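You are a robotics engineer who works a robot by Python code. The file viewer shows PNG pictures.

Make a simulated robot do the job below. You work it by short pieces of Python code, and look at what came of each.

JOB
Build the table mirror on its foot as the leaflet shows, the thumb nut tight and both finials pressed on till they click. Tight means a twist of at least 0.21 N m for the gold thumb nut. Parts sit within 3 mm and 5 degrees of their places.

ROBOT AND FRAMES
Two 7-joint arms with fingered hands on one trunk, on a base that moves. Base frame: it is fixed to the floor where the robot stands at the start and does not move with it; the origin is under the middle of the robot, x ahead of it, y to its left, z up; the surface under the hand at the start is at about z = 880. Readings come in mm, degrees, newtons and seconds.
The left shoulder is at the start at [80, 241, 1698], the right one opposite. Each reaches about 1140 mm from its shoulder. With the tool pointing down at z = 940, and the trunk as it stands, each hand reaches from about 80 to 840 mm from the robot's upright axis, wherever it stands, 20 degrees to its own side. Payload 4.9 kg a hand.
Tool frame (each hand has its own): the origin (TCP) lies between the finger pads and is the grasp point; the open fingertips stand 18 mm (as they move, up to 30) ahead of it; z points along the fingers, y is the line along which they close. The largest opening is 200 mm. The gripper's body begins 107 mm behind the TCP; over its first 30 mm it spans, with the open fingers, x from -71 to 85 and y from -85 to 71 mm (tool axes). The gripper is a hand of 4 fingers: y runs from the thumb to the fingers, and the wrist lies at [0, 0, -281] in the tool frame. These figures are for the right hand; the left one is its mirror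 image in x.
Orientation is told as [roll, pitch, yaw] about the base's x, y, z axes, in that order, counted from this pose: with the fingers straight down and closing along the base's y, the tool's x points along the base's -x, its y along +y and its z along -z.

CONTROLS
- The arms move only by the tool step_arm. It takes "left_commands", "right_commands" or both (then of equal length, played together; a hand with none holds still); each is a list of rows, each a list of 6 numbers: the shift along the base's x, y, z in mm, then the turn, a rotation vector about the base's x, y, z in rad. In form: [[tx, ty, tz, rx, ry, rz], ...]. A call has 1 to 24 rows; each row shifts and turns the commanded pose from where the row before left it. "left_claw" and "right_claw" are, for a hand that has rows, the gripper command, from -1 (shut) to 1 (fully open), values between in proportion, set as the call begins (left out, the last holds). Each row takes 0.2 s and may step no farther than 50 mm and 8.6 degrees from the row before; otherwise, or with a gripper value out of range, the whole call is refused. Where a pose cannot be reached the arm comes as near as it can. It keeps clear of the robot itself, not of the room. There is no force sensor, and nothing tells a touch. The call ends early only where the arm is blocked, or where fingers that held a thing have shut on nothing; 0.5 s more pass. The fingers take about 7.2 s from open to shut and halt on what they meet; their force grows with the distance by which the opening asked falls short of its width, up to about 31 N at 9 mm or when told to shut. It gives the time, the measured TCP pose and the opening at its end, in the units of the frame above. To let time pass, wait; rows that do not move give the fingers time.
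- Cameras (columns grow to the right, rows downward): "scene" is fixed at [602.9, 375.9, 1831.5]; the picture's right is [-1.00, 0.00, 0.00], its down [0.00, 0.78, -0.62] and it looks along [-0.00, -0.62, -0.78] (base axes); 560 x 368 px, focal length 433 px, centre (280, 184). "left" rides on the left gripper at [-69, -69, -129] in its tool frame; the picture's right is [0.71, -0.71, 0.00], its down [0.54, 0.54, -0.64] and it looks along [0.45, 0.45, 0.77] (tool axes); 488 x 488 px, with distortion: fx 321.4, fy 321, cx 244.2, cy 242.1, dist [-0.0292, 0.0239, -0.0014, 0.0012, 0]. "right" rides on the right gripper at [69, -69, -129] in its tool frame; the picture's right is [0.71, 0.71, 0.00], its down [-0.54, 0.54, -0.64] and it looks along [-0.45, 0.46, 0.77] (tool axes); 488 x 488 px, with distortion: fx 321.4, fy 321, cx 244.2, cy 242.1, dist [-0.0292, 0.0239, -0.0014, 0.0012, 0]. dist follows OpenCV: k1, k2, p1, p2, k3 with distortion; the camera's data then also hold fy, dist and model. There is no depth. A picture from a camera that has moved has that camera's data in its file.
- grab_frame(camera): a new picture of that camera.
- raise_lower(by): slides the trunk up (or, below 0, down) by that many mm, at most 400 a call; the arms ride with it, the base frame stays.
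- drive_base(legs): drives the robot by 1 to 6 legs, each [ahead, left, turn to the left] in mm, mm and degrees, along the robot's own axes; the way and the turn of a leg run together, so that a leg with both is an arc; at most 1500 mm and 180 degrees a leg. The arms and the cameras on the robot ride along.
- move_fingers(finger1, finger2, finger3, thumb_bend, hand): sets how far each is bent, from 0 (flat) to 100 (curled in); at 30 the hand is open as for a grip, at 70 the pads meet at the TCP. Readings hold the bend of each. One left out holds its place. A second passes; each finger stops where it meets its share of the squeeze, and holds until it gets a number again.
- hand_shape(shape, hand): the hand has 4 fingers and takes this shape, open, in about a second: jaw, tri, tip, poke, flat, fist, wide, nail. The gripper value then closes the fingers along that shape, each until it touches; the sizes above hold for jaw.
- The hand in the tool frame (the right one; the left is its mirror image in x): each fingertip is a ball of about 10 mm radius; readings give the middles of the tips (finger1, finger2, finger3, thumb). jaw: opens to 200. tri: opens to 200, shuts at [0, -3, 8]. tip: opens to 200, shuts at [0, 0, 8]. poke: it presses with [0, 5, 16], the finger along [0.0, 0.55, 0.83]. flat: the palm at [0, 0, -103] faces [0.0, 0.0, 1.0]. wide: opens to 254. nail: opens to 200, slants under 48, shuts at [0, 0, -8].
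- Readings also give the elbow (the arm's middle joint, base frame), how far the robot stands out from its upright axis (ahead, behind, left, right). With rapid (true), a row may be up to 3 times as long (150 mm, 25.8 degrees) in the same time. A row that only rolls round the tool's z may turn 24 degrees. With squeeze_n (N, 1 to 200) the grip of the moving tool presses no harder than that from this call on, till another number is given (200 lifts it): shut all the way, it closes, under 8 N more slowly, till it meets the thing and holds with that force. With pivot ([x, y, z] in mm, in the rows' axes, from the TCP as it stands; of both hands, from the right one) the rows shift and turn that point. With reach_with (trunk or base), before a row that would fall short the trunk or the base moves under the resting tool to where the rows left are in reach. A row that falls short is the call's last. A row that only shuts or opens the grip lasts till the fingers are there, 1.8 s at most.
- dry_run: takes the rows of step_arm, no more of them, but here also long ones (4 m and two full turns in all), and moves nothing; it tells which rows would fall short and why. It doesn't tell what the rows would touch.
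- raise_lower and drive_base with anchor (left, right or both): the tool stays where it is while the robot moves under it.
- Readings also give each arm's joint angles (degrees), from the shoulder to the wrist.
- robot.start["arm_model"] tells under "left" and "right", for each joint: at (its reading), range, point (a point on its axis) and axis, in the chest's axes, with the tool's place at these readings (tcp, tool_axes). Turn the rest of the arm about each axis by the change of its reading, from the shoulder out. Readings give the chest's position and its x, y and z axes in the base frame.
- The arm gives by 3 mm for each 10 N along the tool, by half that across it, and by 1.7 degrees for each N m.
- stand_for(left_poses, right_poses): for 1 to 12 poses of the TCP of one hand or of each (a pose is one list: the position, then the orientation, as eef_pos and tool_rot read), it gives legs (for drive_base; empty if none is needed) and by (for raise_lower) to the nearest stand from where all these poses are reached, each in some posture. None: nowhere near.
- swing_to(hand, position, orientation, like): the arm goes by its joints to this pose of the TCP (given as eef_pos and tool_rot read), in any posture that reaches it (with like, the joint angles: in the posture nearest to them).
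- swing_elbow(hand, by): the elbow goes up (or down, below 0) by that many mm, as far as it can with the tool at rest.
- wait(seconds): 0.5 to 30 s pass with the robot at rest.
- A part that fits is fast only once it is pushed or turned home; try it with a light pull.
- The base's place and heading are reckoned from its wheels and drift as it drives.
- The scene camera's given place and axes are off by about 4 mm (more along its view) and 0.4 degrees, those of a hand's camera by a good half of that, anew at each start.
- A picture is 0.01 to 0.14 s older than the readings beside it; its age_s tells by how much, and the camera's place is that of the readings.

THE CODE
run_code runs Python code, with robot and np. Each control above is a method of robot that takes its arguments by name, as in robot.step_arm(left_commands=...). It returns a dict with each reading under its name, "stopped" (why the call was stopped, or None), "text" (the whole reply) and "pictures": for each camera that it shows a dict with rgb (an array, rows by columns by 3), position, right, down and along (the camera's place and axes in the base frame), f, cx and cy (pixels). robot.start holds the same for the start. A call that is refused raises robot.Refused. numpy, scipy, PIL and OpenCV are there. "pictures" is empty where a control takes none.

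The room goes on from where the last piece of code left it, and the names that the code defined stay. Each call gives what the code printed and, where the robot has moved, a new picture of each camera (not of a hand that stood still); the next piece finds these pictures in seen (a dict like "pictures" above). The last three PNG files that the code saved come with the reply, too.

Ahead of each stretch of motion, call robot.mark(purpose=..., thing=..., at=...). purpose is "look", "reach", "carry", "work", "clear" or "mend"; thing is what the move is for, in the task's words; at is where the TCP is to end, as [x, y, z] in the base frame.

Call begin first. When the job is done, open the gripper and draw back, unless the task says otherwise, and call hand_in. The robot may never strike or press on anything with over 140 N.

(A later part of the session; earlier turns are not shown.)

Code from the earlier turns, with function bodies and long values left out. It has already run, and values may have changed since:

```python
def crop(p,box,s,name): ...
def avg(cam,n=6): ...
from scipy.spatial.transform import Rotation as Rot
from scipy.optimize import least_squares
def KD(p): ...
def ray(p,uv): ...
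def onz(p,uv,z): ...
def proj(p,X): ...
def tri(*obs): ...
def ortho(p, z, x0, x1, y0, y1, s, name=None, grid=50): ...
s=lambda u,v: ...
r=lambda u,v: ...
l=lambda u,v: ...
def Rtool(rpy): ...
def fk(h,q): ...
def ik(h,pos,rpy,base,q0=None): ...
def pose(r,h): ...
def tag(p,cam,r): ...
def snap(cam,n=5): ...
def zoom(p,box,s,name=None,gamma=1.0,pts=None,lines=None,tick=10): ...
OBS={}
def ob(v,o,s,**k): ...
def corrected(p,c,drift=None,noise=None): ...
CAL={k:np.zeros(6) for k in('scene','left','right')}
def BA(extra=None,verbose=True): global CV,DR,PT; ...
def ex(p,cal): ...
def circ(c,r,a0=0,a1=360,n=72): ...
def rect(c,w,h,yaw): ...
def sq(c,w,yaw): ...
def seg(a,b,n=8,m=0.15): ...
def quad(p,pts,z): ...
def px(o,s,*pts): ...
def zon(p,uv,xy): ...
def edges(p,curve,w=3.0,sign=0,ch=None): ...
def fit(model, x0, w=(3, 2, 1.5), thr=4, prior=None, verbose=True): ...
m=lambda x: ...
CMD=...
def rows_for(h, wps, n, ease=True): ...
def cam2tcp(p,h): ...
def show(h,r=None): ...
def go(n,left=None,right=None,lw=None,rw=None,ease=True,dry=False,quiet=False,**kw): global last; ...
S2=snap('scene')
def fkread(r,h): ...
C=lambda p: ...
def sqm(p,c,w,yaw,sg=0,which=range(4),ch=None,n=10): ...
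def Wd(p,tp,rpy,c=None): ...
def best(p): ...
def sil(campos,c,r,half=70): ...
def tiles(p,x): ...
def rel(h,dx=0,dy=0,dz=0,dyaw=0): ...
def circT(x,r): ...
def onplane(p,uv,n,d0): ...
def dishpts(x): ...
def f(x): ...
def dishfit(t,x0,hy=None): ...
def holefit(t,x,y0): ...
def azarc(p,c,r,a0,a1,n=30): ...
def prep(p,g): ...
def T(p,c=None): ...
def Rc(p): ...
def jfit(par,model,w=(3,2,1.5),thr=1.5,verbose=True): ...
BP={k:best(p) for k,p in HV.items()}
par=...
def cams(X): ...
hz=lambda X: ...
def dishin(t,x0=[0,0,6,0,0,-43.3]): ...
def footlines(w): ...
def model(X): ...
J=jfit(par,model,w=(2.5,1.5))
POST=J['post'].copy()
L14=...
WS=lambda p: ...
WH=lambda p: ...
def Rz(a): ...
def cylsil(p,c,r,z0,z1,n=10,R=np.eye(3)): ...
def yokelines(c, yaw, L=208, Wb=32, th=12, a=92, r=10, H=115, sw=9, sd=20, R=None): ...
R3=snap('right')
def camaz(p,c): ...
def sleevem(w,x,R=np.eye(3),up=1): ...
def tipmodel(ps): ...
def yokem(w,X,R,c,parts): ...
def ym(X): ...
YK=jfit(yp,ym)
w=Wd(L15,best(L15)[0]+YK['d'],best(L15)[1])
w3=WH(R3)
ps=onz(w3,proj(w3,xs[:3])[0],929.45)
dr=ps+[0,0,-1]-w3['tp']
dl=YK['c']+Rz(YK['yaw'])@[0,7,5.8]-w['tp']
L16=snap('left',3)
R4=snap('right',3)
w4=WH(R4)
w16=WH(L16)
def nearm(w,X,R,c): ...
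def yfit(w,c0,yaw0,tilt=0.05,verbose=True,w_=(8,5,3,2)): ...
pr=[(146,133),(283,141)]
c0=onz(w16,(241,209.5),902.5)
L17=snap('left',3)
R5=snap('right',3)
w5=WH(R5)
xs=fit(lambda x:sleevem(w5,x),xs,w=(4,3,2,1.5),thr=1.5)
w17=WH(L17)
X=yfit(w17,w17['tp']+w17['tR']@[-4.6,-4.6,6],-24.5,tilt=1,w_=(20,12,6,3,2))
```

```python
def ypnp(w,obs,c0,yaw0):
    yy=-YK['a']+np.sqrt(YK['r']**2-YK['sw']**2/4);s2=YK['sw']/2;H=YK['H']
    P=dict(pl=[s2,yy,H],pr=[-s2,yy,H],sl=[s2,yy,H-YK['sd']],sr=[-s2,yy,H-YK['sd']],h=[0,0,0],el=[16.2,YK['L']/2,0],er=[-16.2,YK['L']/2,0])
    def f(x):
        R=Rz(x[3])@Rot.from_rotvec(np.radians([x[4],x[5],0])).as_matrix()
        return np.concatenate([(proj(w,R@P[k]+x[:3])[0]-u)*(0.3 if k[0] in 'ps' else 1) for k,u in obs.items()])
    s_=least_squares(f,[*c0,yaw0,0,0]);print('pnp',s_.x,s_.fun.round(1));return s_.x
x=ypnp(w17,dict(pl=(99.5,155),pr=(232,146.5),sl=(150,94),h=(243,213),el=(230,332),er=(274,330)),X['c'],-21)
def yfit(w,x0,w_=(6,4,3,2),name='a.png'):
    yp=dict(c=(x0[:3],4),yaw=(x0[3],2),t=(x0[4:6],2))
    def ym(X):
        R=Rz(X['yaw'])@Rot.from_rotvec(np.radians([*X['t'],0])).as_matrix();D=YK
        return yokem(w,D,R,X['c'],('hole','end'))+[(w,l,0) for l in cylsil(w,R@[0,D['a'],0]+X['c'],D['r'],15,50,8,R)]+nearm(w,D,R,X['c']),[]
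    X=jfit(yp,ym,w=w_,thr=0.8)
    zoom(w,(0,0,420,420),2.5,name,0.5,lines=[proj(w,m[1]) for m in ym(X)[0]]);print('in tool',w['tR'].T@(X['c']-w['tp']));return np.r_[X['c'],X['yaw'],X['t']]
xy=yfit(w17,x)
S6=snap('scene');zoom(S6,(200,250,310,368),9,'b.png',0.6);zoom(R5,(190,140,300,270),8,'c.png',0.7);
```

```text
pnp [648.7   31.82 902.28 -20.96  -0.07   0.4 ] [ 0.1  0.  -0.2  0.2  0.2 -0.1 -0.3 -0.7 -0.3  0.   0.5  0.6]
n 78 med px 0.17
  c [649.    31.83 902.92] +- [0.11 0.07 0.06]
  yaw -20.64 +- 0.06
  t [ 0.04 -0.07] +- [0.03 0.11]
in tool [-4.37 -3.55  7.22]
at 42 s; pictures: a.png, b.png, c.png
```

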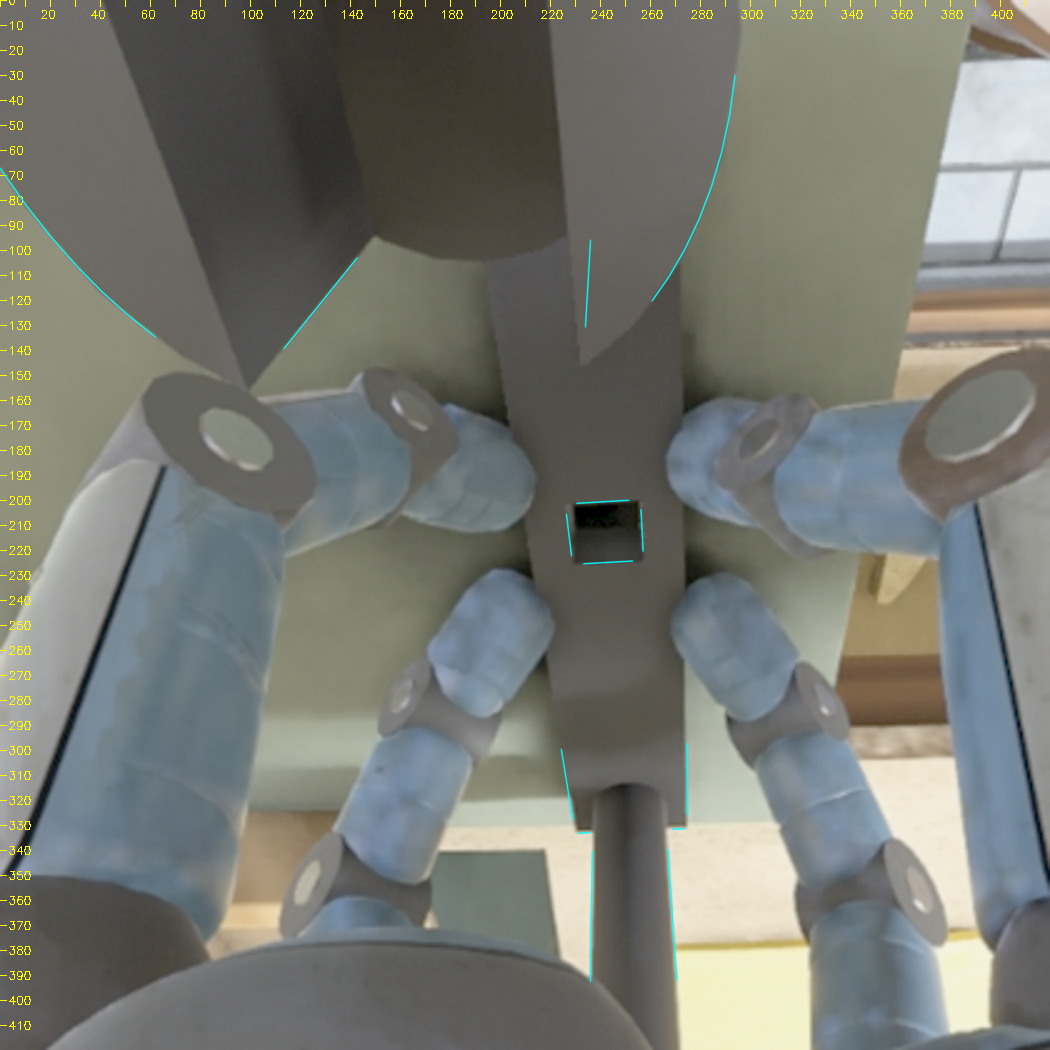

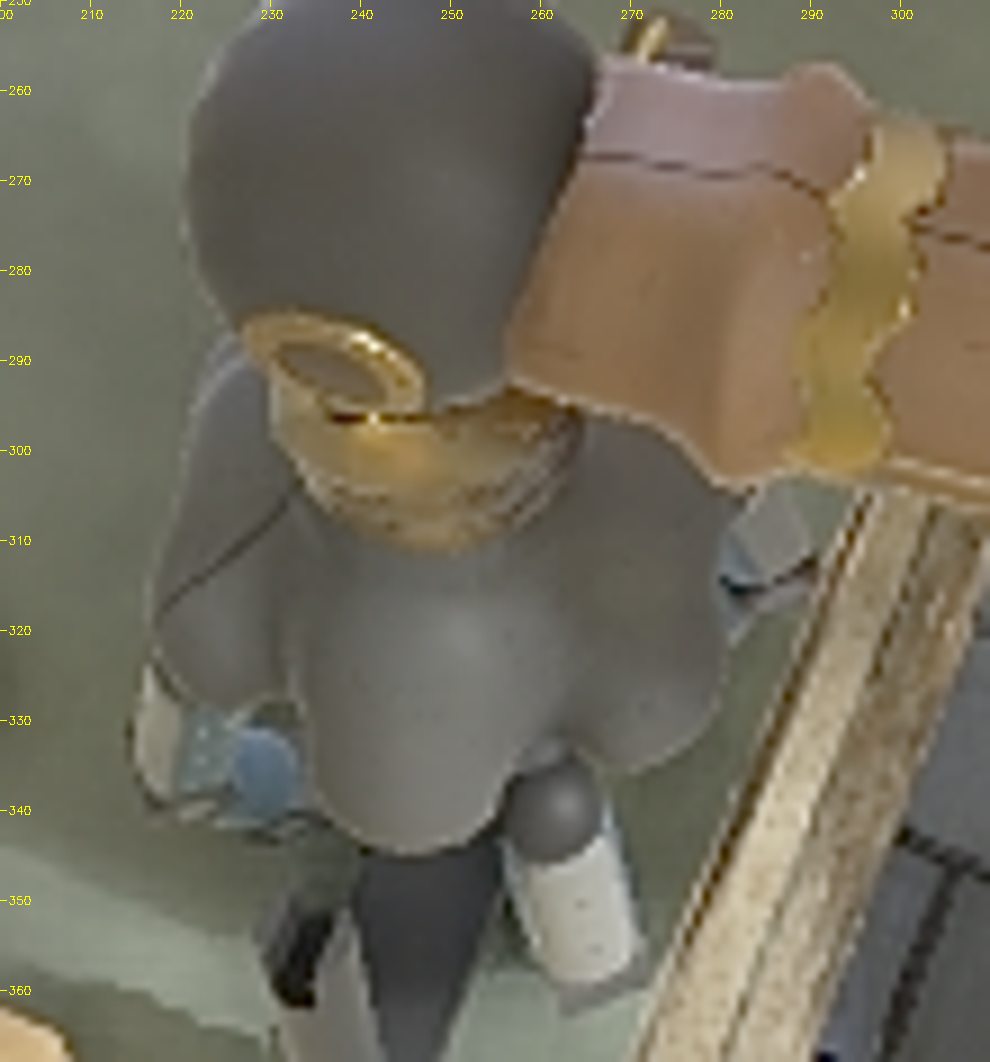

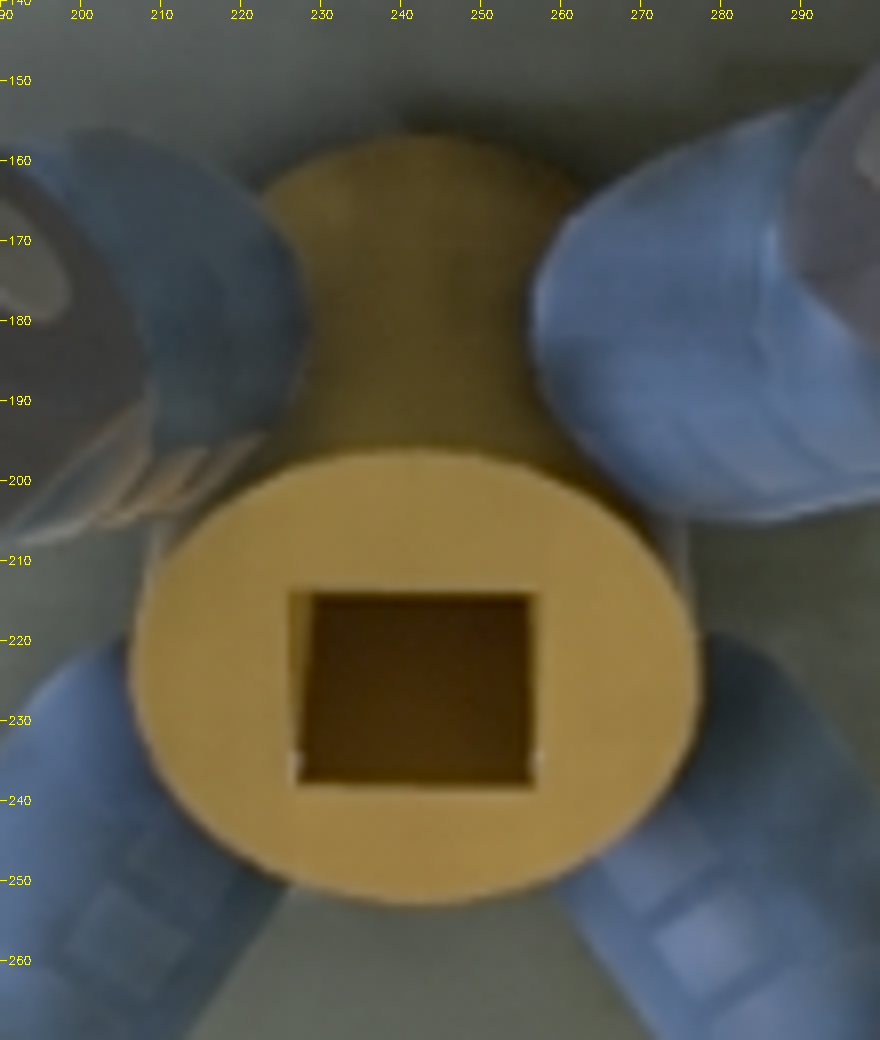

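```python
robot.mark(purpose='carry',thing='sleeve',at=[568.5,-303.5,953])
lp=CMD['left'][0]+[-2.6,-5.8,1.5]
go(13,left=[[*CMD['left'][0]+[0,0,1.5],0,0,-69.6],[*lp,-3.26,1.26,-69.0]],right=[[688,-284,975,-15],[665,-288,1022,-2],[592,-301,1033,22.3]],lw=63)
L18=snap('left',3);R6=snap('right');print(best(L18),best(R6))
w6=WH(R6)
zoom(w6,(170,50,380,270),5,'a.png',0.7,lines=footlines(w6)+[proj(w6,circ([*POST,928.1],56.18))]);
```

```text
left t 45.6 cmd [649.65  31.74 907.54] [ -3.26   1.26 -69.  ] | read [651.9, 31.5, 912.1] [-2.8, 0.8, -69.1] w 64.6
   tips [[-43.2, -0.6, 8.4], [0.8, 40.9, 7.1], [45.9, 1.6, 9.1], [0.3, -40.6, 8.3]] bend [57.0, 58.0, 55.0, 57.0] 
   q [-9.8, -6.3, 16.7, 94.0, 2.8, -90.5, 38.2] elbow [269.9, 155.9, 1250.5] chest [101.7, -49.8, 1698.2]
right t 45.6 cmd [ 592. -301. 1033.] [ 0.   0.  22.3] | read [592.0, -299.3, 1034.9] [0.1, 0.0, 22.4] w 35.6
   tips [[22.8, 0.0, 6.1], [-0.3, 24.0, 6.2], [-24.2, 0.2, 5.9], [-1.0, -23.0, 5.8]] bend [65.0, 65.0, 65.0, 63.0] 
   q [37.3, 27.0, -84.4, 95.3, 27.2, -97.1, -86.3] elbow [211.6, -462.6, 1302.1] chest [101.7, -49.8, 1698.2]
(array([651.04,  31.91, 912.48]), array([ -2.71,   0.84, -69.11])) (array([ 592.15, -298.83, 1035.17]), array([ 0.13, -0.02, 22.39]))
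at 46 s; pictures: scene, right, left, a.png
```

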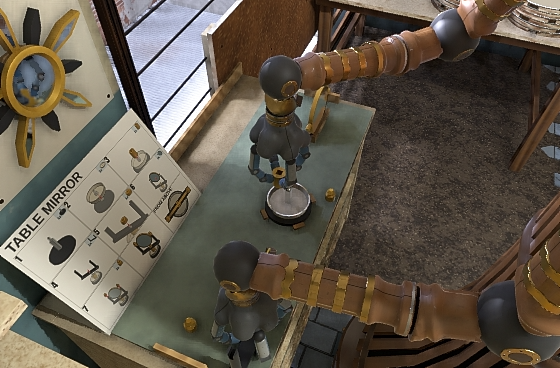

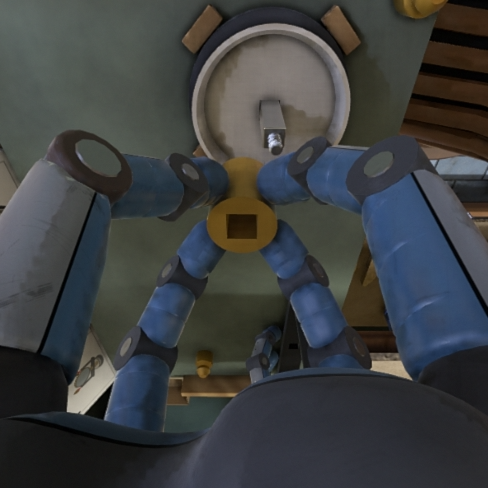

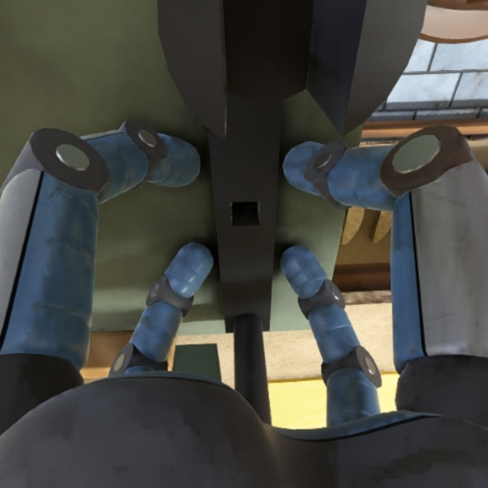

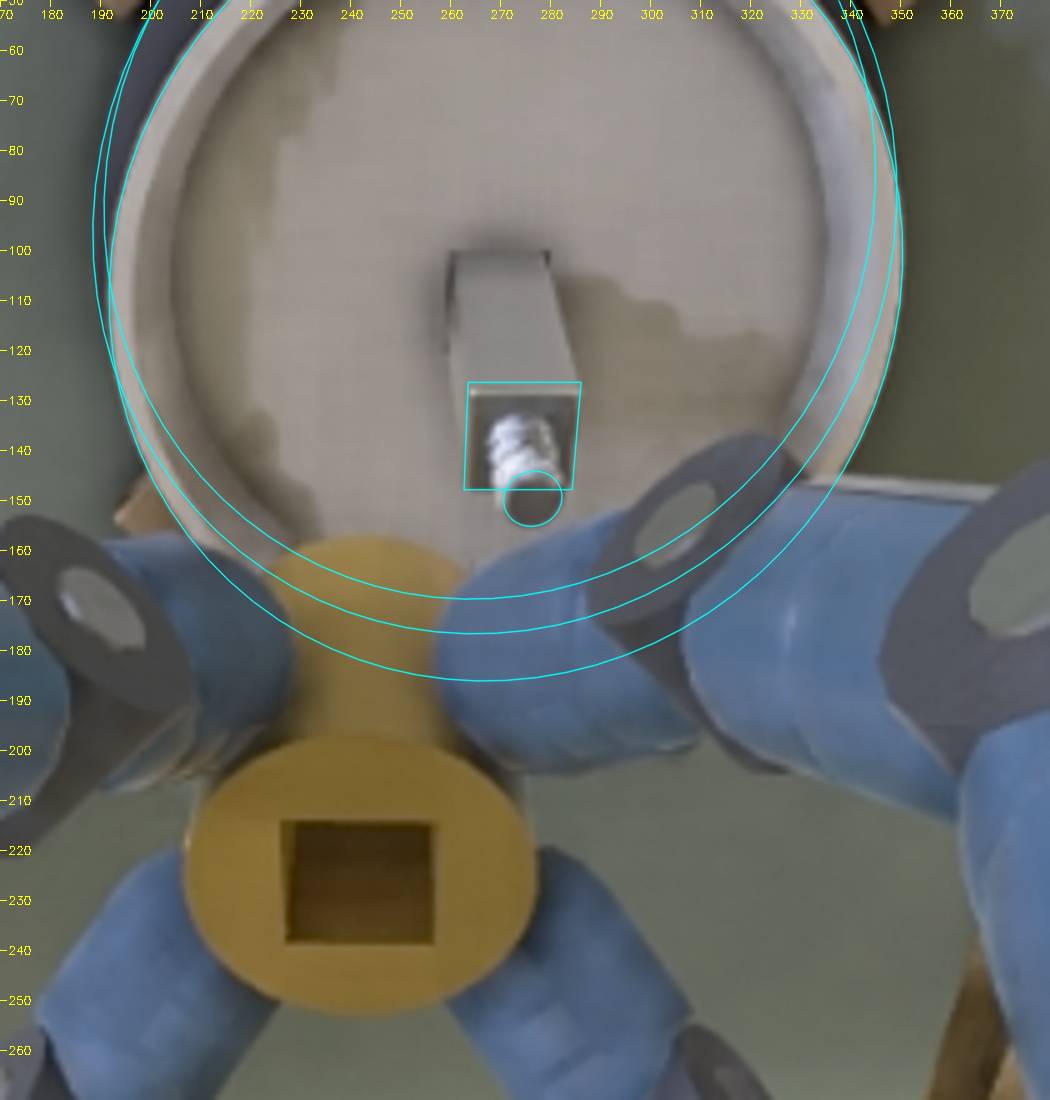

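```python
RV={'R3':R3,'R4':R4,'R5':R5,'R6':R6,'L14':L14}
for k,p in RV.items(): BP[k]=best(p)
par2=dict(cr=(CAL['right'],[.7,1.2,1.2,.1,.1,.12]),rs=(17,.3),zs=(929.6,.5),hs=(40,.7),sl=([688.05,-282.1],.7),syaw=(26.2,1),hw=(15.06,.2),
  dc=([*POST,928.2],[.5,.5,1]),ih=([-1.4,0.7,-2],3),it=([0,0],1),iy=(-45,2))
for k in RV: par2[k]=([0]*6,[.7,.7,.7,.06,.06,.06])
par2['R4']+=([-.5,-1.5,-1,0,0,0],);par2['R6']+=([-.4,-1,0,0,0,0],);par2['L14']+=([1,-.4,0,0,0,0],)
def cams2(X): return {k:Wd(p,BP[k][0]+X[k][:3],BP[k][1]+X[k][3:],X['cr'] if k[0]=='R' else None) for k,p in RV.items()}
RED=[1,0,0]
def slv_in(t,X):
    R=Rot.from_rotvec(np.radians([*X['it'],0])).as_matrix();c=X['ih'];Q=sq([0,0,0],X['hw'],X['iy'])@R.T+c
    return [(t,seg(Q[i],Q[i+1],10),1,RED) for i in range(4)]+[(t,circ([0,0,0],X['rs'],30,240,36)@R.T+c,-1,RED),(t,circ([0,0,X['hs']],X['rs'],275,355,16)@R.T+c,1,[0,0,1])]
def postm(w,P=None,yaw=-22.6):
    P=POST if P is None else P
    return sqm(w,[*P,J['zsh']],J['pw']-1,yaw,0,n=5)[:0]+[(w,circ([*P,J['zst']],J['rst'],0,350,20),-1,[0,0,1])]
def model2(X):
    W=cams2(X);M=[]
    for k in('R3','R4'):
        w=W[k];c=[*X['sl'],X['zs']];M+=sqm(w,c,X['hw'],X['syaw'],-1,ch=RED,n=6)+[(w,circ(c,X['rs'],0,350,36),1,RED),(w,circ([*X['sl'],X['zs']-X['hs']],X['rs'],150,260,12),1,[1,0,-1])]
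        M+=[(w,circ(X['dc'],56.18,-15,70,24),1)]
    M+=[(W['R6'],circ(X['dc'],56.18,140,380,60),1),(W['L14'],circ(X['dc'],56.18,-50,190,60),1)]+postm(W['R6'])+postm(W['L14'])+slv_in(T(R6,X['cr']),X)
    return M,(X['ih'][:2]-[-.7,.4])/.4
J2=jfit(par2,model2,w=(4,3,2,1.5));W2=cams2(J2);w6=W2['R6'];CAL['right']=J2['cr']
Ri=Rot.from_rotvec(np.radians([*J2['it'],0])).as_matrix();bot=J2['ih']+Ri@[0,0,J2['hs']]
print('bottom',w6['tp']+w6['tR']@bot,'top',w6['tp']+w6['tR']@J2['ih'],'yaw',best(R6)[1][2]-J2['iy']-90)
M,_=model2(J2)
zoom(w6,(190,110,310,265),7,'a.png',0.7,lines=[proj(m[0],m[1]) for m in M if m[0]['rgb'] is R6['rgb']]+[proj(w6,sq([*POST,J['zsh']],13.9,-22.6))])
zoom(W2['L14'],(200,190,290,330),7,'b.png',0.7,lines=[proj(m[0],m[1]) for m in M if m[0]['rgb'] is L14['rgb']]+[proj(W2['L14'],sq([*POST,J['zsh']],13.9,-22.6))]);
```

```text
n 412 med px 0.1
  cr [ 0.79  1.61  5.17  0.07  0.01 -0.1 ] +- [0.32 0.41 0.52 0.08 0.08 0.1 ]
  rs 16.97 +- 0.06
  zs 929.52 +- 0.4
  hs 40.29 +- 0.3
  sl [ 688.03 -282.24] +- [0.27 0.28]
  syaw 26.35 +- 0.56
  hw 14.95 +- 0.08
  dc [ 568.37 -303.89  927.15] +- [0.13 0.23 0.25]
  ih [-0.66  0.22 -2.56] +- [0.3  0.3  0.53]
  it [-0.13  0.72] +- [0.27 0.25]
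  iy -45.74 +- 0.72
  R3 [-0.41  0.35  0.35 -0.01  0.01  0.03] +- [0.32 0.34 0.47 0.06 0.06 0.05]
  R4 [-0.11 -1.39 -0.87 -0.    0.   -0.01] +- [0.32 0.32 0.43 0.06 0.06 0.05]
  R5 [ 0.  0.  0. -0. -0. -0.] +- [0.7  0.7  0.7  0.06 0.06 0.06]
  R6 [-0.18  0.33  0.43  0.01 -0.01 -0.  ] +- [0.31 0.36 0.49 0.06 0.06 0.06]
  L14 [ 0.89 -1.08 -0.94  0.    0.01 -0.  ] +- [0.14 0.25 0.25 0.05 0.05 0.06]
bottom [ 591.98 -298.07  997.88] top [ 592.5  -298.05 1038.16] yaw -21.878384959971314
at 46 s; pictures: a.png, b.png
```

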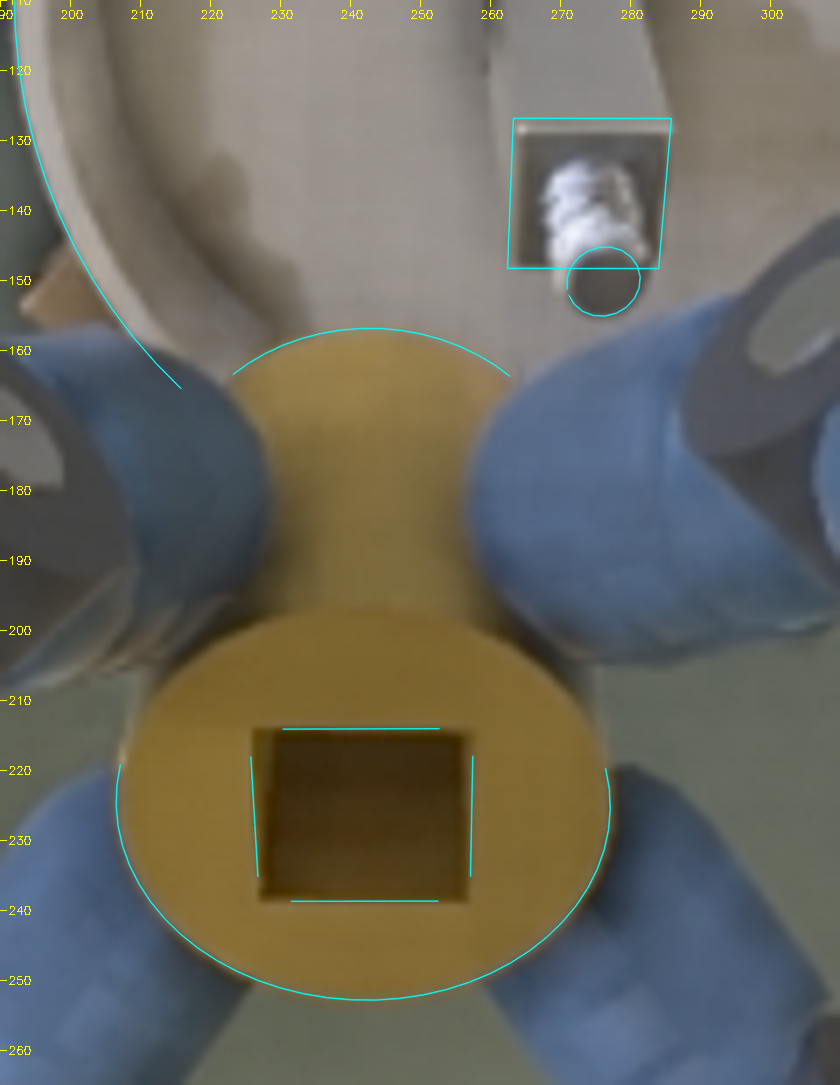

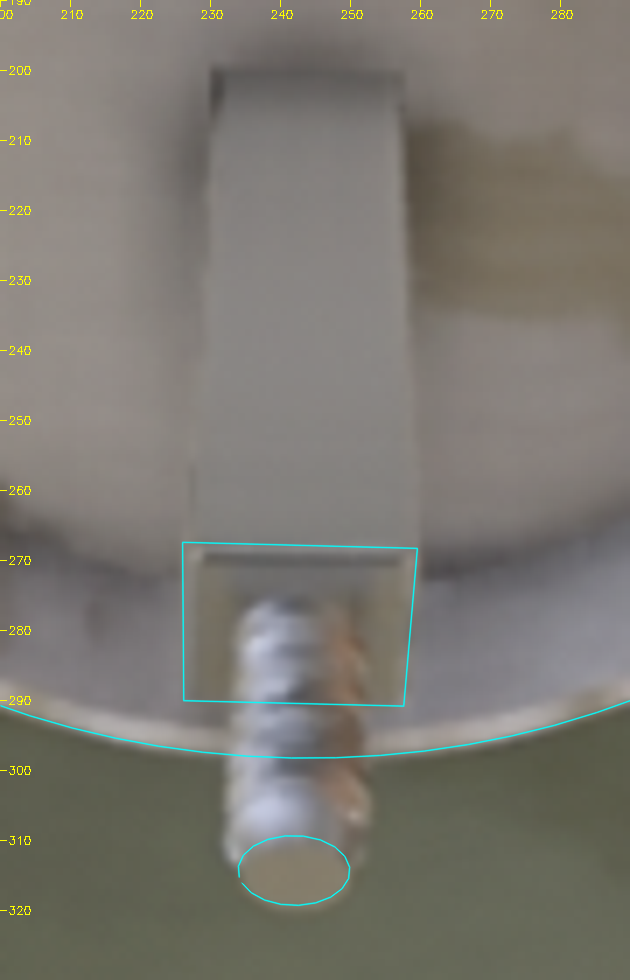

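```python
DC=J2['dc'].copy()
go(7,left=[],right=[rel('right',-21,-5,-7),rel('right',-23.3,-5.6,-14),rel('right',-23.3,-5.6,-30.5)],lw=49)
R7=snap('right');L19=snap('left',3)
def locate(p,arcs,extra=None,d0=[0,0,0]):
    b=best(p)
    def m(X):
        w=Wd(p,b[0]+X['d'],b[1]+X['r']);return [(w,circ(DC,56.18,a,c,int((c-a)/3)),1) for a,c in arcs]+(extra(w) if extra else []),[]
    X=jfit(dict(d=([0,0,0],1.2,d0),r=([0,0,0],.06)),m,w=(5,3,2,1.5));return Wd(p,b[0]+X['d'],b[1]+X['r'])
def slvfit(p):
    t=T(p);X=jfit({k:(J2[k],s) for k,s in(('ih',2),('it',2),('iy',3))},lambda X:(slv_in(t,{**J2,**X}),[]))
    return X['ih'],X['ih']+Rot.from_rotvec(np.radians([*X['it'],0])).as_matrix()@[0,0,J2['hs']]
w7=locate(R7,[(175,320)]);top,bot=slvfit(R7);print('bottom',w7['tp']+w7['tR']@bot,POST)
zoom(w7,(130,40,360,270),4,'b.png',0.7,lines=[proj(w7,circ(DC,56.18)),proj(w7,sq([*POST,913.2],14,-22.6))]);
```

```text
left t 47.5 cmd [649.65  31.74 907.54] [ -3.26   1.26 -69.  ] | read [651.0, 29.8, 909.0] [-3.2, 0.9, -69.1] w 52.3
   tips [[-30.8, 4.5, 4.4], [-3.2, 28.9, 5.1], [27.7, -5.1, 5.2], [0.4, -31.2, 6.6]] bend [63.0, 63.0, 64.0, 60.0] 
   q [-9.7, -6.0, 16.7, 93.3, 3.0, -90.5, 37.8] elbow [273.2, 150.7, 1249.4] chest [103.8, -51.3, 1699.1]
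right t 47.5 cmd [ 568.7 -306.6 1002.5] [ 0.   0.  22.3] | read [567.9, -305.5, 1003.5] [0.2, 0.1, 22.4] w 36.0
   tips [[22.8, 0.0, 6.1], [-0.3, 24.0, 6.2], [-24.2, 0.2, 5.9], [-1.0, -23.0, 5.8]] bend [66.0, 65.0, 65.0, 63.0] 
   q [44.4, 24.0, -90.1, 95.2, 24.2, -94.7, -88.7] elbow [180.4, -455.1, 1290.5] chest [103.8, -51.3, 1699.1]
n 48 med px 0.08
  d [-0.64  0.19 -0.17] +- [0.09 0.1  0.4 ]
  r [ 0.  0. -0.] +- [0.06 0.06 0.06]
n 90 med px 0.1
  ih [-0.77  0.86 -2.45] +- [0.12 0.13 0.22]
  it [0.68 0.91] +- [0.25 0.27]
  iy -45.2 +- 0.63
bottom [ 568.2  -304.53  966.27] [ 568.66 -303.67]
at 48 s; pictures: scene, right, left, b.png
```

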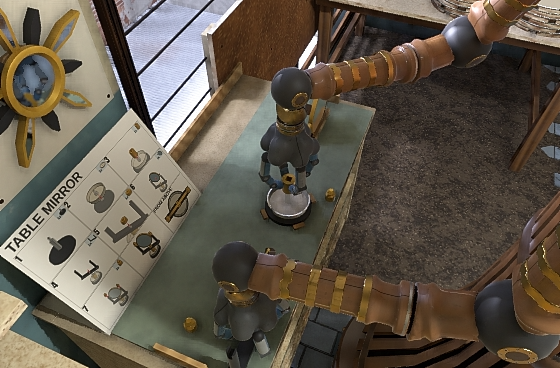

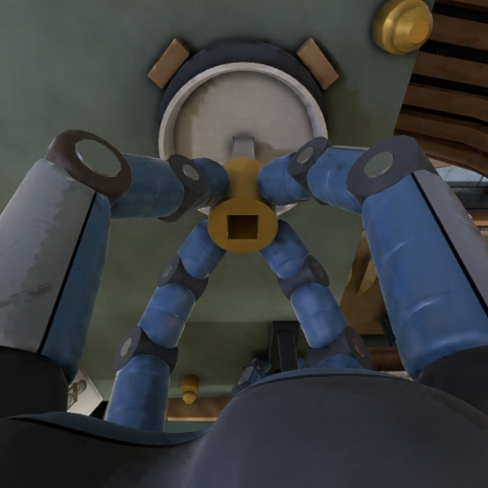

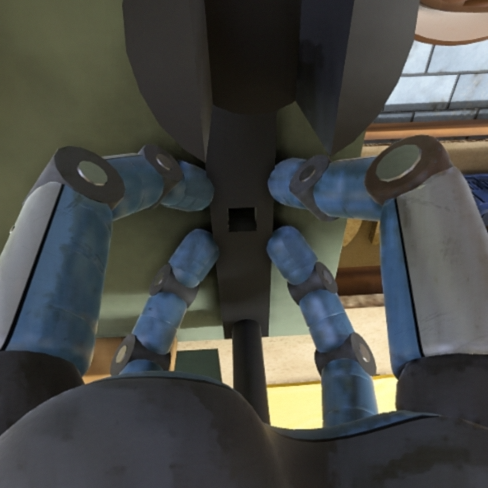

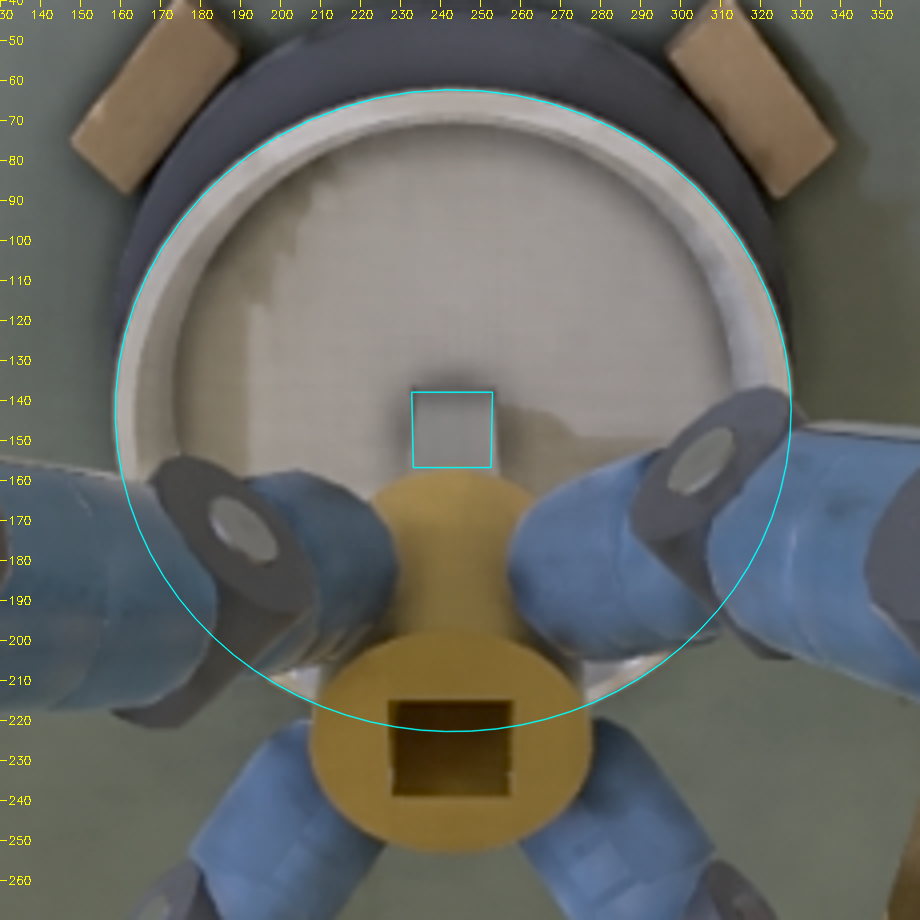

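```python
go(3,right=[rel('right',0.5,0.85,-0.3),rel('right',0.5,0.85,-7.5)])
R8=snap('right',3);w8=locate(R8,[(175,320)]);top,bot=slvfit(R8);b=w8['tp']+w8['tR']@bot;print('bottom',b,POST)
if b[2]<961:
    go(7,right=[rel('right',0,0,913.2-b[2]-1)])
    R9=snap('right',3);w9=locate(R9,[(195,300)]);top,bot=slvfit(R9);b=w9['tp']+w9['tR']@bot;print('bottom',b,POST)
```

```text
right t 48.6 cmd [ 569.2  -305.75  995.  ] [ 0.   0.  22.3] | read [568.4, -305.7, 995.7] [0.2, 0.1, 22.4] w 36.0
   tips [[22.8, 0.0, 6.1], [-0.3, 24.0, 6.2], [-24.2, 0.2, 5.9], [-1.0, -23.0, 5.8]] bend [66.0, 65.0, 65.0, 63.0] 
   q [44.3, 23.9, -90.2, 94.1, 24.0, -93.7, -88.9] elbow [181.0, -453.2, 1289.1] chest [103.8, -51.1, 1699.1]
n 48 med px 0.09
  d [0.13 0.2  0.08] +- [0.09 0.09 0.38]
  r [0. 0. 0.] +- [0.06 0.06 0.06]
n 88 med px 0.1
  ih [-0.75  0.8  -2.55] +- [0.13 0.13 0.22]
  it [0.2  0.94] +- [0.29 0.29]
  iy -45.1 +- 0.65
bottom [ 568.22 -304.19  958.39] [ 568.66 -303.67]
right t 50.5 cmd [ 569.2  -305.75  948.81] [ 0.   0.  22.3] | read [569.2, -304.4, 950.9] [0.2, 0.0, 22.4] w 36.2
   tips [[22.8, 0.0, 6.1], [-0.3, 24.0, 6.2], [-24.2, 0.2, 5.9], [-1.0, -23.0, 5.8]] bend [65.0, 65.0, 65.0, 63.0] 
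   q [42.9, 23.0, -90.3, 87.8, 23.1, -87.8, -89.9] elbow [180.6, -444.6, 1285.2] chest [103.4, -51.4, 1699.2]
n 35 med px 0.09
  d [-0.87  0.03  0.16] +- [0.07 0.1  0.49]
  r [-0.  0. -0.] +- [0.06 0.06 0.06]
n 70 med px 0.16
  ih [-0.46  0.54 -2.97] +- [0.15 0.16 0.27]
  it [0.25 0.71] +- [0.38 0.39]
  iy -44.26 +- 0.79
bottom [ 568.64 -303.88  913.66] [ 568.66 -303.67]
at 51 s; pictures: scene, right
```

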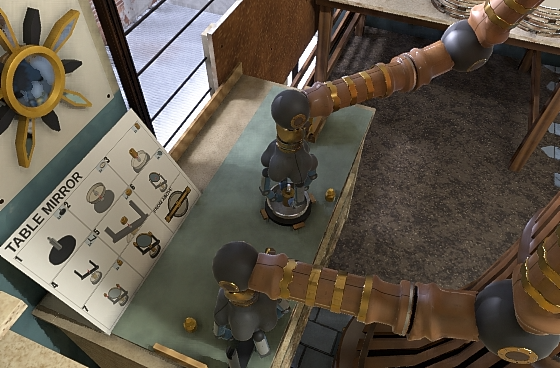

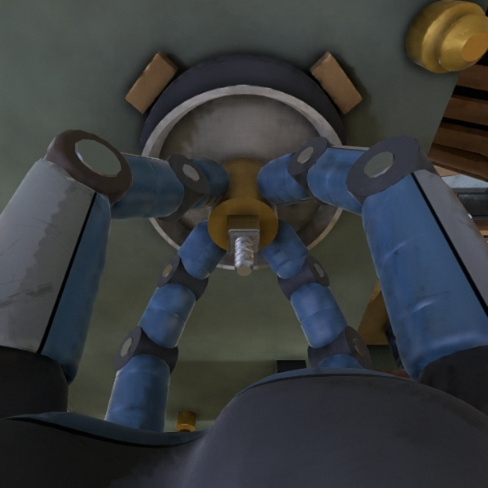

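```python
w19=WH(L19);x=ypnp(w19,dict(pl=(206,166),pr=(333,155),h=(243,219.5),el=(224,338),er=(270,338)),xy[:3],-22);xy=yfit(w19,x,name=None)
print('tips world',L19['tips']@w19['tR'].T+w19['tp'])
# re-solve the early right views with the new calibration
for k in J: par[k]=(par[k][0],par[k][1],J[k])
par['cr']=(CAL['right'],[.3,.4,.5,.08,.08,.1]);par['R0']=([0]*6,[3,3,.7,.06,.06,.3],[-2,-3,1.5,0,0,0]);par['R2']=([0]*6,[.7,.7,.7,.06,.06,.06])
J_=jfit(par,model,w=(3,2,1.5));W=cams(J_)
print('nut',tri((W['R0'],OBS[('R0','nut')]),(W['R2'],OBS[('R2','nut')]),(W['S1'],OBS[('S0','nut')])))
t5=T(R5);t3=T(R3)
print('closed: mid',onplane(t5,(96,158),[0,1,0],-12.5),onplane(t5,(379,163),[1,0,0],12.5),onplane(t5,(96,158),[1,0,0],12.5),onplane(t5,(379,163),[0,1,0],-12.5))
print('r38: mid',onplane(t3,(62,137),[1,0,0],12.5),onplane(t3,(412,145),[0,1,0],-12.5))
```

```text
pnp [649.89  28.59 902.35 -22.8   -0.08   0.31] [-0.1 -0.9  0.   0.9  0.2 -0.2  0.6  1.2 -0.7 -1. ]
n 85 med px 0.12
  c [650.43  28.86 902.13] +- [0.08 0.06 0.05]
  yaw -22.74 +- 0.04
  t [0.06 0.08] +- [0.02 0.08]
in tool [-1.48 -0.86  6.91]
tips world [[665.99   3.38 903.85]
 [678.9   37.85 902.25]
 [636.2   54.63 904.56]
 [621.47  19.83 904.16]]
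n 589 med px 0.1
  cl [ 1.03 -2.78 -0.17  0.11 -0.2  -0.19] +- [0.39 0.71 0.77 0.09 0.07 0.08]
  cr [ 0.82  1.69  4.89  0.02  0.05 -0.14] +- [0.3  0.39 0.48 0.07 0.06 0.08]
  cs [ 1.91 -0.66  3.56  0.18  0.51  0.22] +- [3.06 3.37 1.91 0.17 0.15 0.12]
  post [ 568.99 -303.6 ] +- [0.52 0.57]
  pyaw -22.67 +- 0.86
  pw 13.85 +- 0.1
  zsh 963.28 +- 1.01
  zst 981.59 +- 0.94
  zf 900.09 +- 1.06
  rf 61.84 +- 0.16
  zt 886.79 +- 1.06
  sl [ 688.12 -282.02] +- [0.48 0.52]
  zs 928.01 +- 0.93
  rs 16.77 +- 0.08
  syaw 25.94 +- 0.79
  hw 15.04 +- 0.07
  d0 [875.45 -11.26] +- [0.53 0.54]
  d1 [ 752.85 -117.93] +- [0.76 0.78]
  zr 906.41 +- 1.01
  rd 56.13 +- 0.15
  zh 892.32 +- 1.02
  dyaw -27.52 +- 0.61
  d1yaw -11.83 +- 0.88
  L1 [ 0.22 -0.55  0.22  0.01 -0.04 -0.02] +- [0.48 0.46 0.48 0.05 0.06 0.05]
  L2 [ 0.5   0.26  0.25  0.01 -0.    0.  ] +- [0.44 0.45 0.39 0.06 0.06 0.06]
  L3 [-1.12 -0.51 -0.18 -0.01  0.01 -0.  ] +- [0.44 0.45 0.38 0.06 0.06 0.06]
  L6 [-0.01  0.02 -0.69 -0.01 -0.01 -0.  ] +- [0.69 0.69 0.38 0.06 0.06 0.06]
  L9 [ 0.27  0.71  0.35  0.    0.   -0.  ] +- [0.39 0.41 0.67 0.06 0.06 0.06]
  R0 [ 0.19 -2.3   0.54  0.01 -0.02  0.05] +- [1.2  1.   0.61 0.06 0.06 0.17]
  R2 [-0.16  0.21  0.02  0.    0.01  0.02] +- [0.65 0.66 0.64 0.05 0.06 0.06]
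  L10 [ 0.28  0.11 -0.28  0.03  0.01  0.03] +- [0.45 0.44 0.53 0.06 0.06 0.05]
  rst 3.06 +- 0.05
nut (array([ 551.64, -581.1 ,  902.41]), [0.9, 0.9, 0.2])
closed: mid [ 1988.65   -12.5  -2937.35] [  12.5  1467.08 2175.99] [ 12.5  -66.7  -47.33] [ 64.49 -12.5  -46.87]
r38: mid [ 12.5  -75.48 -48.65] [ 72.94 -12.5  -49.06]
at 51 s; pictures: none, as the robot has not moved
```

```python
def mR(X): return Rz(X['yaw'])@Rot.from_rotvec(np.radians([X['t'][0],X['t'][1],0])).as_matrix()
def vc(x,r,a0=0,a1=360,n=72):
    a=np.radians(np.linspace(a0,a1,n));return np.stack([0*a+x,r*np.cos(a),r*np.sin(a)],1)
def mirlines(X):
    R=mR(X);h=X['th']/2;p=X['sp']/2;Ls=[vc(h,X['r']),vc(-h,X['r'])]
    for s_ in(1,-1):
        Ls.append(np.array([[p,0,p],[-p,0,p],[-p,0,-p],[p,0,-p],[p,0,p]])+[0,s_*X['lp'],0])
        Ls+=[np.array([[a,s_*X['r'],b],[a,s_*X['lp'],b]]) for a in(p,-p) for b in(p,-p)]
    return [l@R.T+X['c'] for l in Ls]
W=cams({**J_,'cr':CAL['right'],'cs':CAL['scene'],'cl':CAL['left']})
A=tri((W['R0'],(190+424/4,481/4)),(W['S1'],(307.8,127.0)));print(A)
B=onz(W['R2'],(270+112/6-.3,155+224/6-.4),A[0][2]);print(B,np.linalg.norm(A[0]-B),(A[0]+B)/2,np.degrees(np.arctan2(*(A[0]-B)[1::-1]))-90)
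MX=dict(c=(A[0]+B)/2-[0,0,5],yaw=np.degrees(np.arctan2(*(A[0]-B)[1::-1]))-90,t=[0,0],th=14,sp=10,r=75,lp=np.linalg.norm(A[0]-B)/2)
s2=WS(S2)
def mshow(X):
    L=mirlines(X)
    zoom(W['R2'],(270,155,400,300),7,'a.png',0.7,lines=[proj(W['R2'],l) for l in L]);zoom(W['R0'],(200,0,320,135),7,'b.png',0.7,lines=[proj(W['R0'],l) for l in L]);zoom(s2,(280,70,345,150),12,'c.png',0.7,lines=[proj(s2,l) for l in L])
mshow(MX)
```

```text
(array([ 509.92, -522.85,  974.11]), [0.5, 0.5])
[ 430.   -702.59  974.11] 196.70520959611937 [ 469.96 -612.72  974.11] -23.97051123163618
at 51 s; pictures: a.png, b.png, c.png
```

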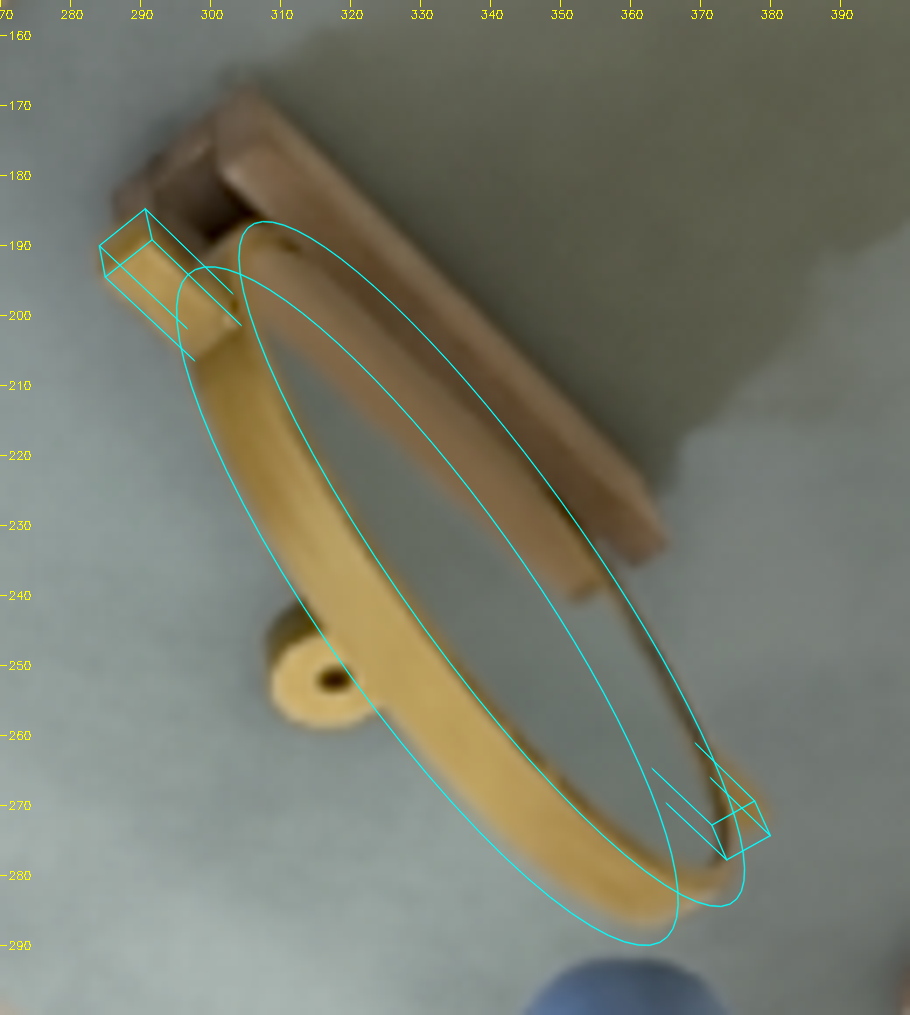

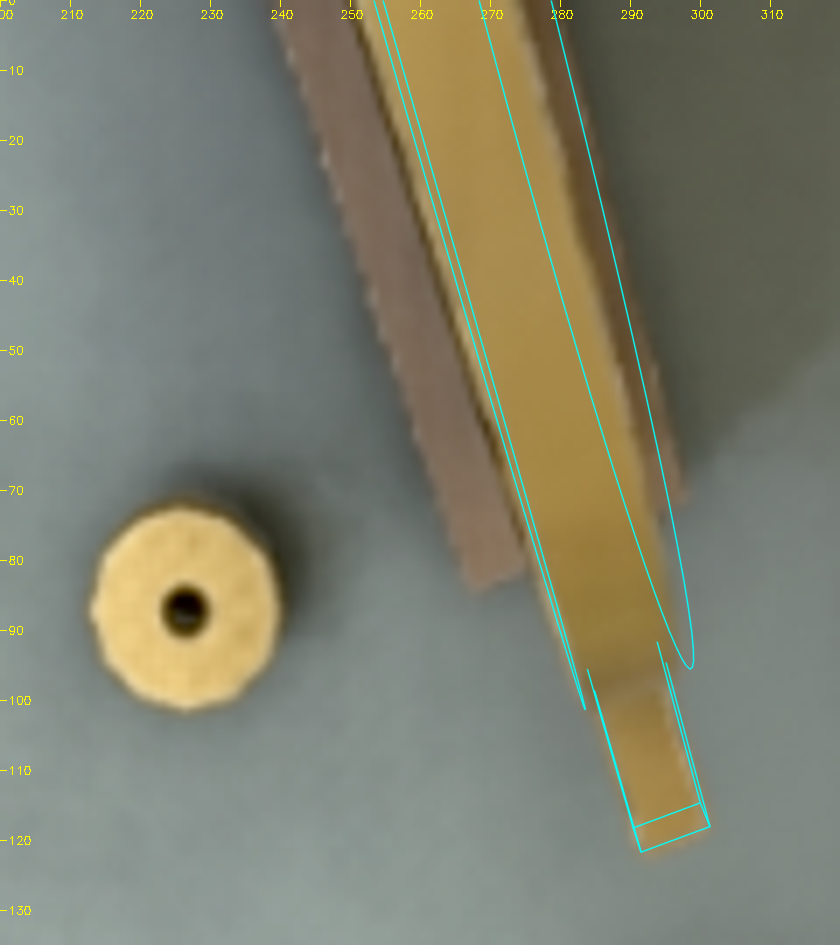

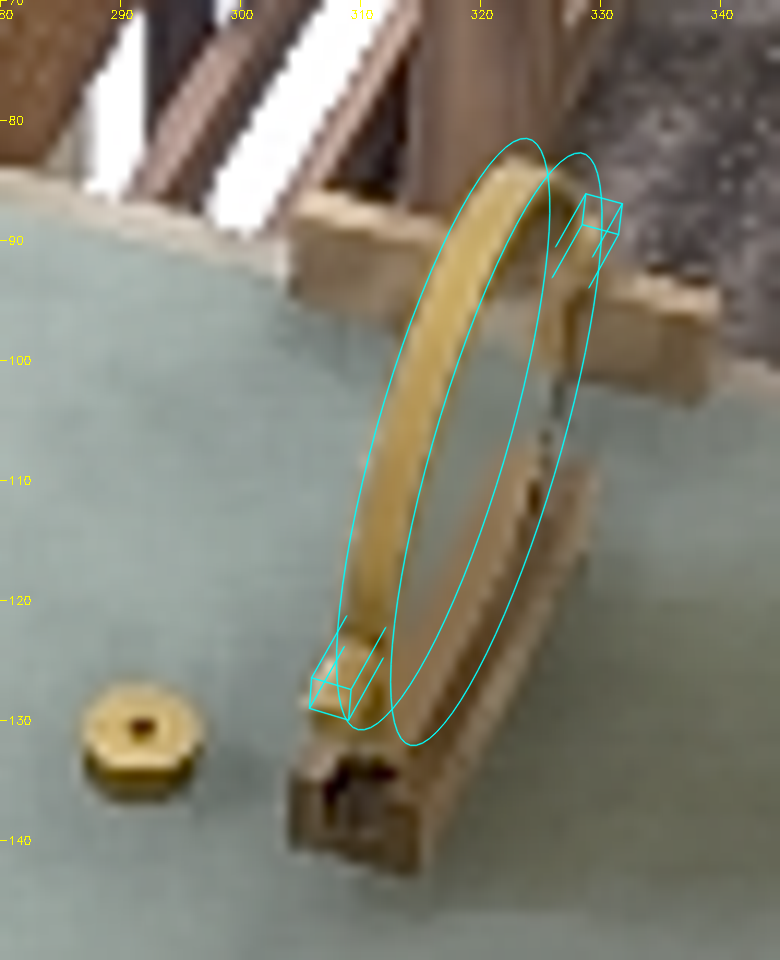

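```python
robot.mark(purpose='clear',thing='sleeve',at=[569,-305,1010])
go(3,right=[],rw=58,quiet=True)
robot.mark(purpose='reach',thing='thumb nut',at=[566,-588,911])
go(15,right=[[569.2,-306,1000,22.3],[572,-350,1030,22],[577,-560,1005,21],[574,-592,965,21]],left=[rel('left',0,0,14)])
L20=snap('left',3);R10=snap('right')
w20=WH(L20);xy=yfit(w20,xy+[0,0,13.5,0,0,0],w_=(10,6,4,2),name='b.png')
w10=WH(R10);print(best(R10))
zoom(w10,(150,0,488,300),3.5,'a.png',0.7,lines=[proj(w10,l) for l in mirlines(MX)]+[proj(w10,circ([551.6,-581.1,902.4],17))]);
```

```text
left t 56.7 cmd [649.65  31.74 921.54] [ -3.26   1.26 -69.  ] | read [650.8, 31.3, 921.1] [-3.4, 1.1, -69.1] w 52.4
   tips [[-30.2, 4.1, 6.1], [-2.9, 30.5, 4.6], [28.2, -2.6, 4.7], [0.1, -30.2, 5.3]] bend [63.0, 63.0, 63.0, 60.0] 
   q [-9.6, -6.3, 16.7, 95.3, 3.0, -92.6, 37.9] elbow [268.3, 154.5, 1250.3] chest [104.4, -52.1, 1697.4]
right t 56.7 cmd [ 574. -592.  965.] [ 0.  0. 21.] | read [574.5, -591.0, 964.9] [0.0, 0.1, 21.0] w 58.2
   tips [[37.7, 0.1, 8.4], [0.4, 39.1, 8.2], [-37.9, 0.9, 7.8], [-0.4, -39.2, 8.4]] bend [59.0, 58.0, 59.0, 58.0] 
   q [54.2, 35.0, -82.8, 75.9, 34.9, -82.6, -113.2] elbow [172.4, -547.7, 1338.0] chest [104.4, -52.1, 1697.4]
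n 86 med px 0.18
  c [650.57  30.89 914.69] +- [0.08 0.06 0.05]
  yaw -23.0 +- 0.05
  t [-0.69  1.24] +- [0.02 0.08]
in tool [-1.06 -0.19  7.4 ]
(array([ 574.71, -591.16,  965.17]), array([ 0.02,  0.13, 21.  ]))
at 57 s; pictures: scene, right, left, b.png, a.png
```

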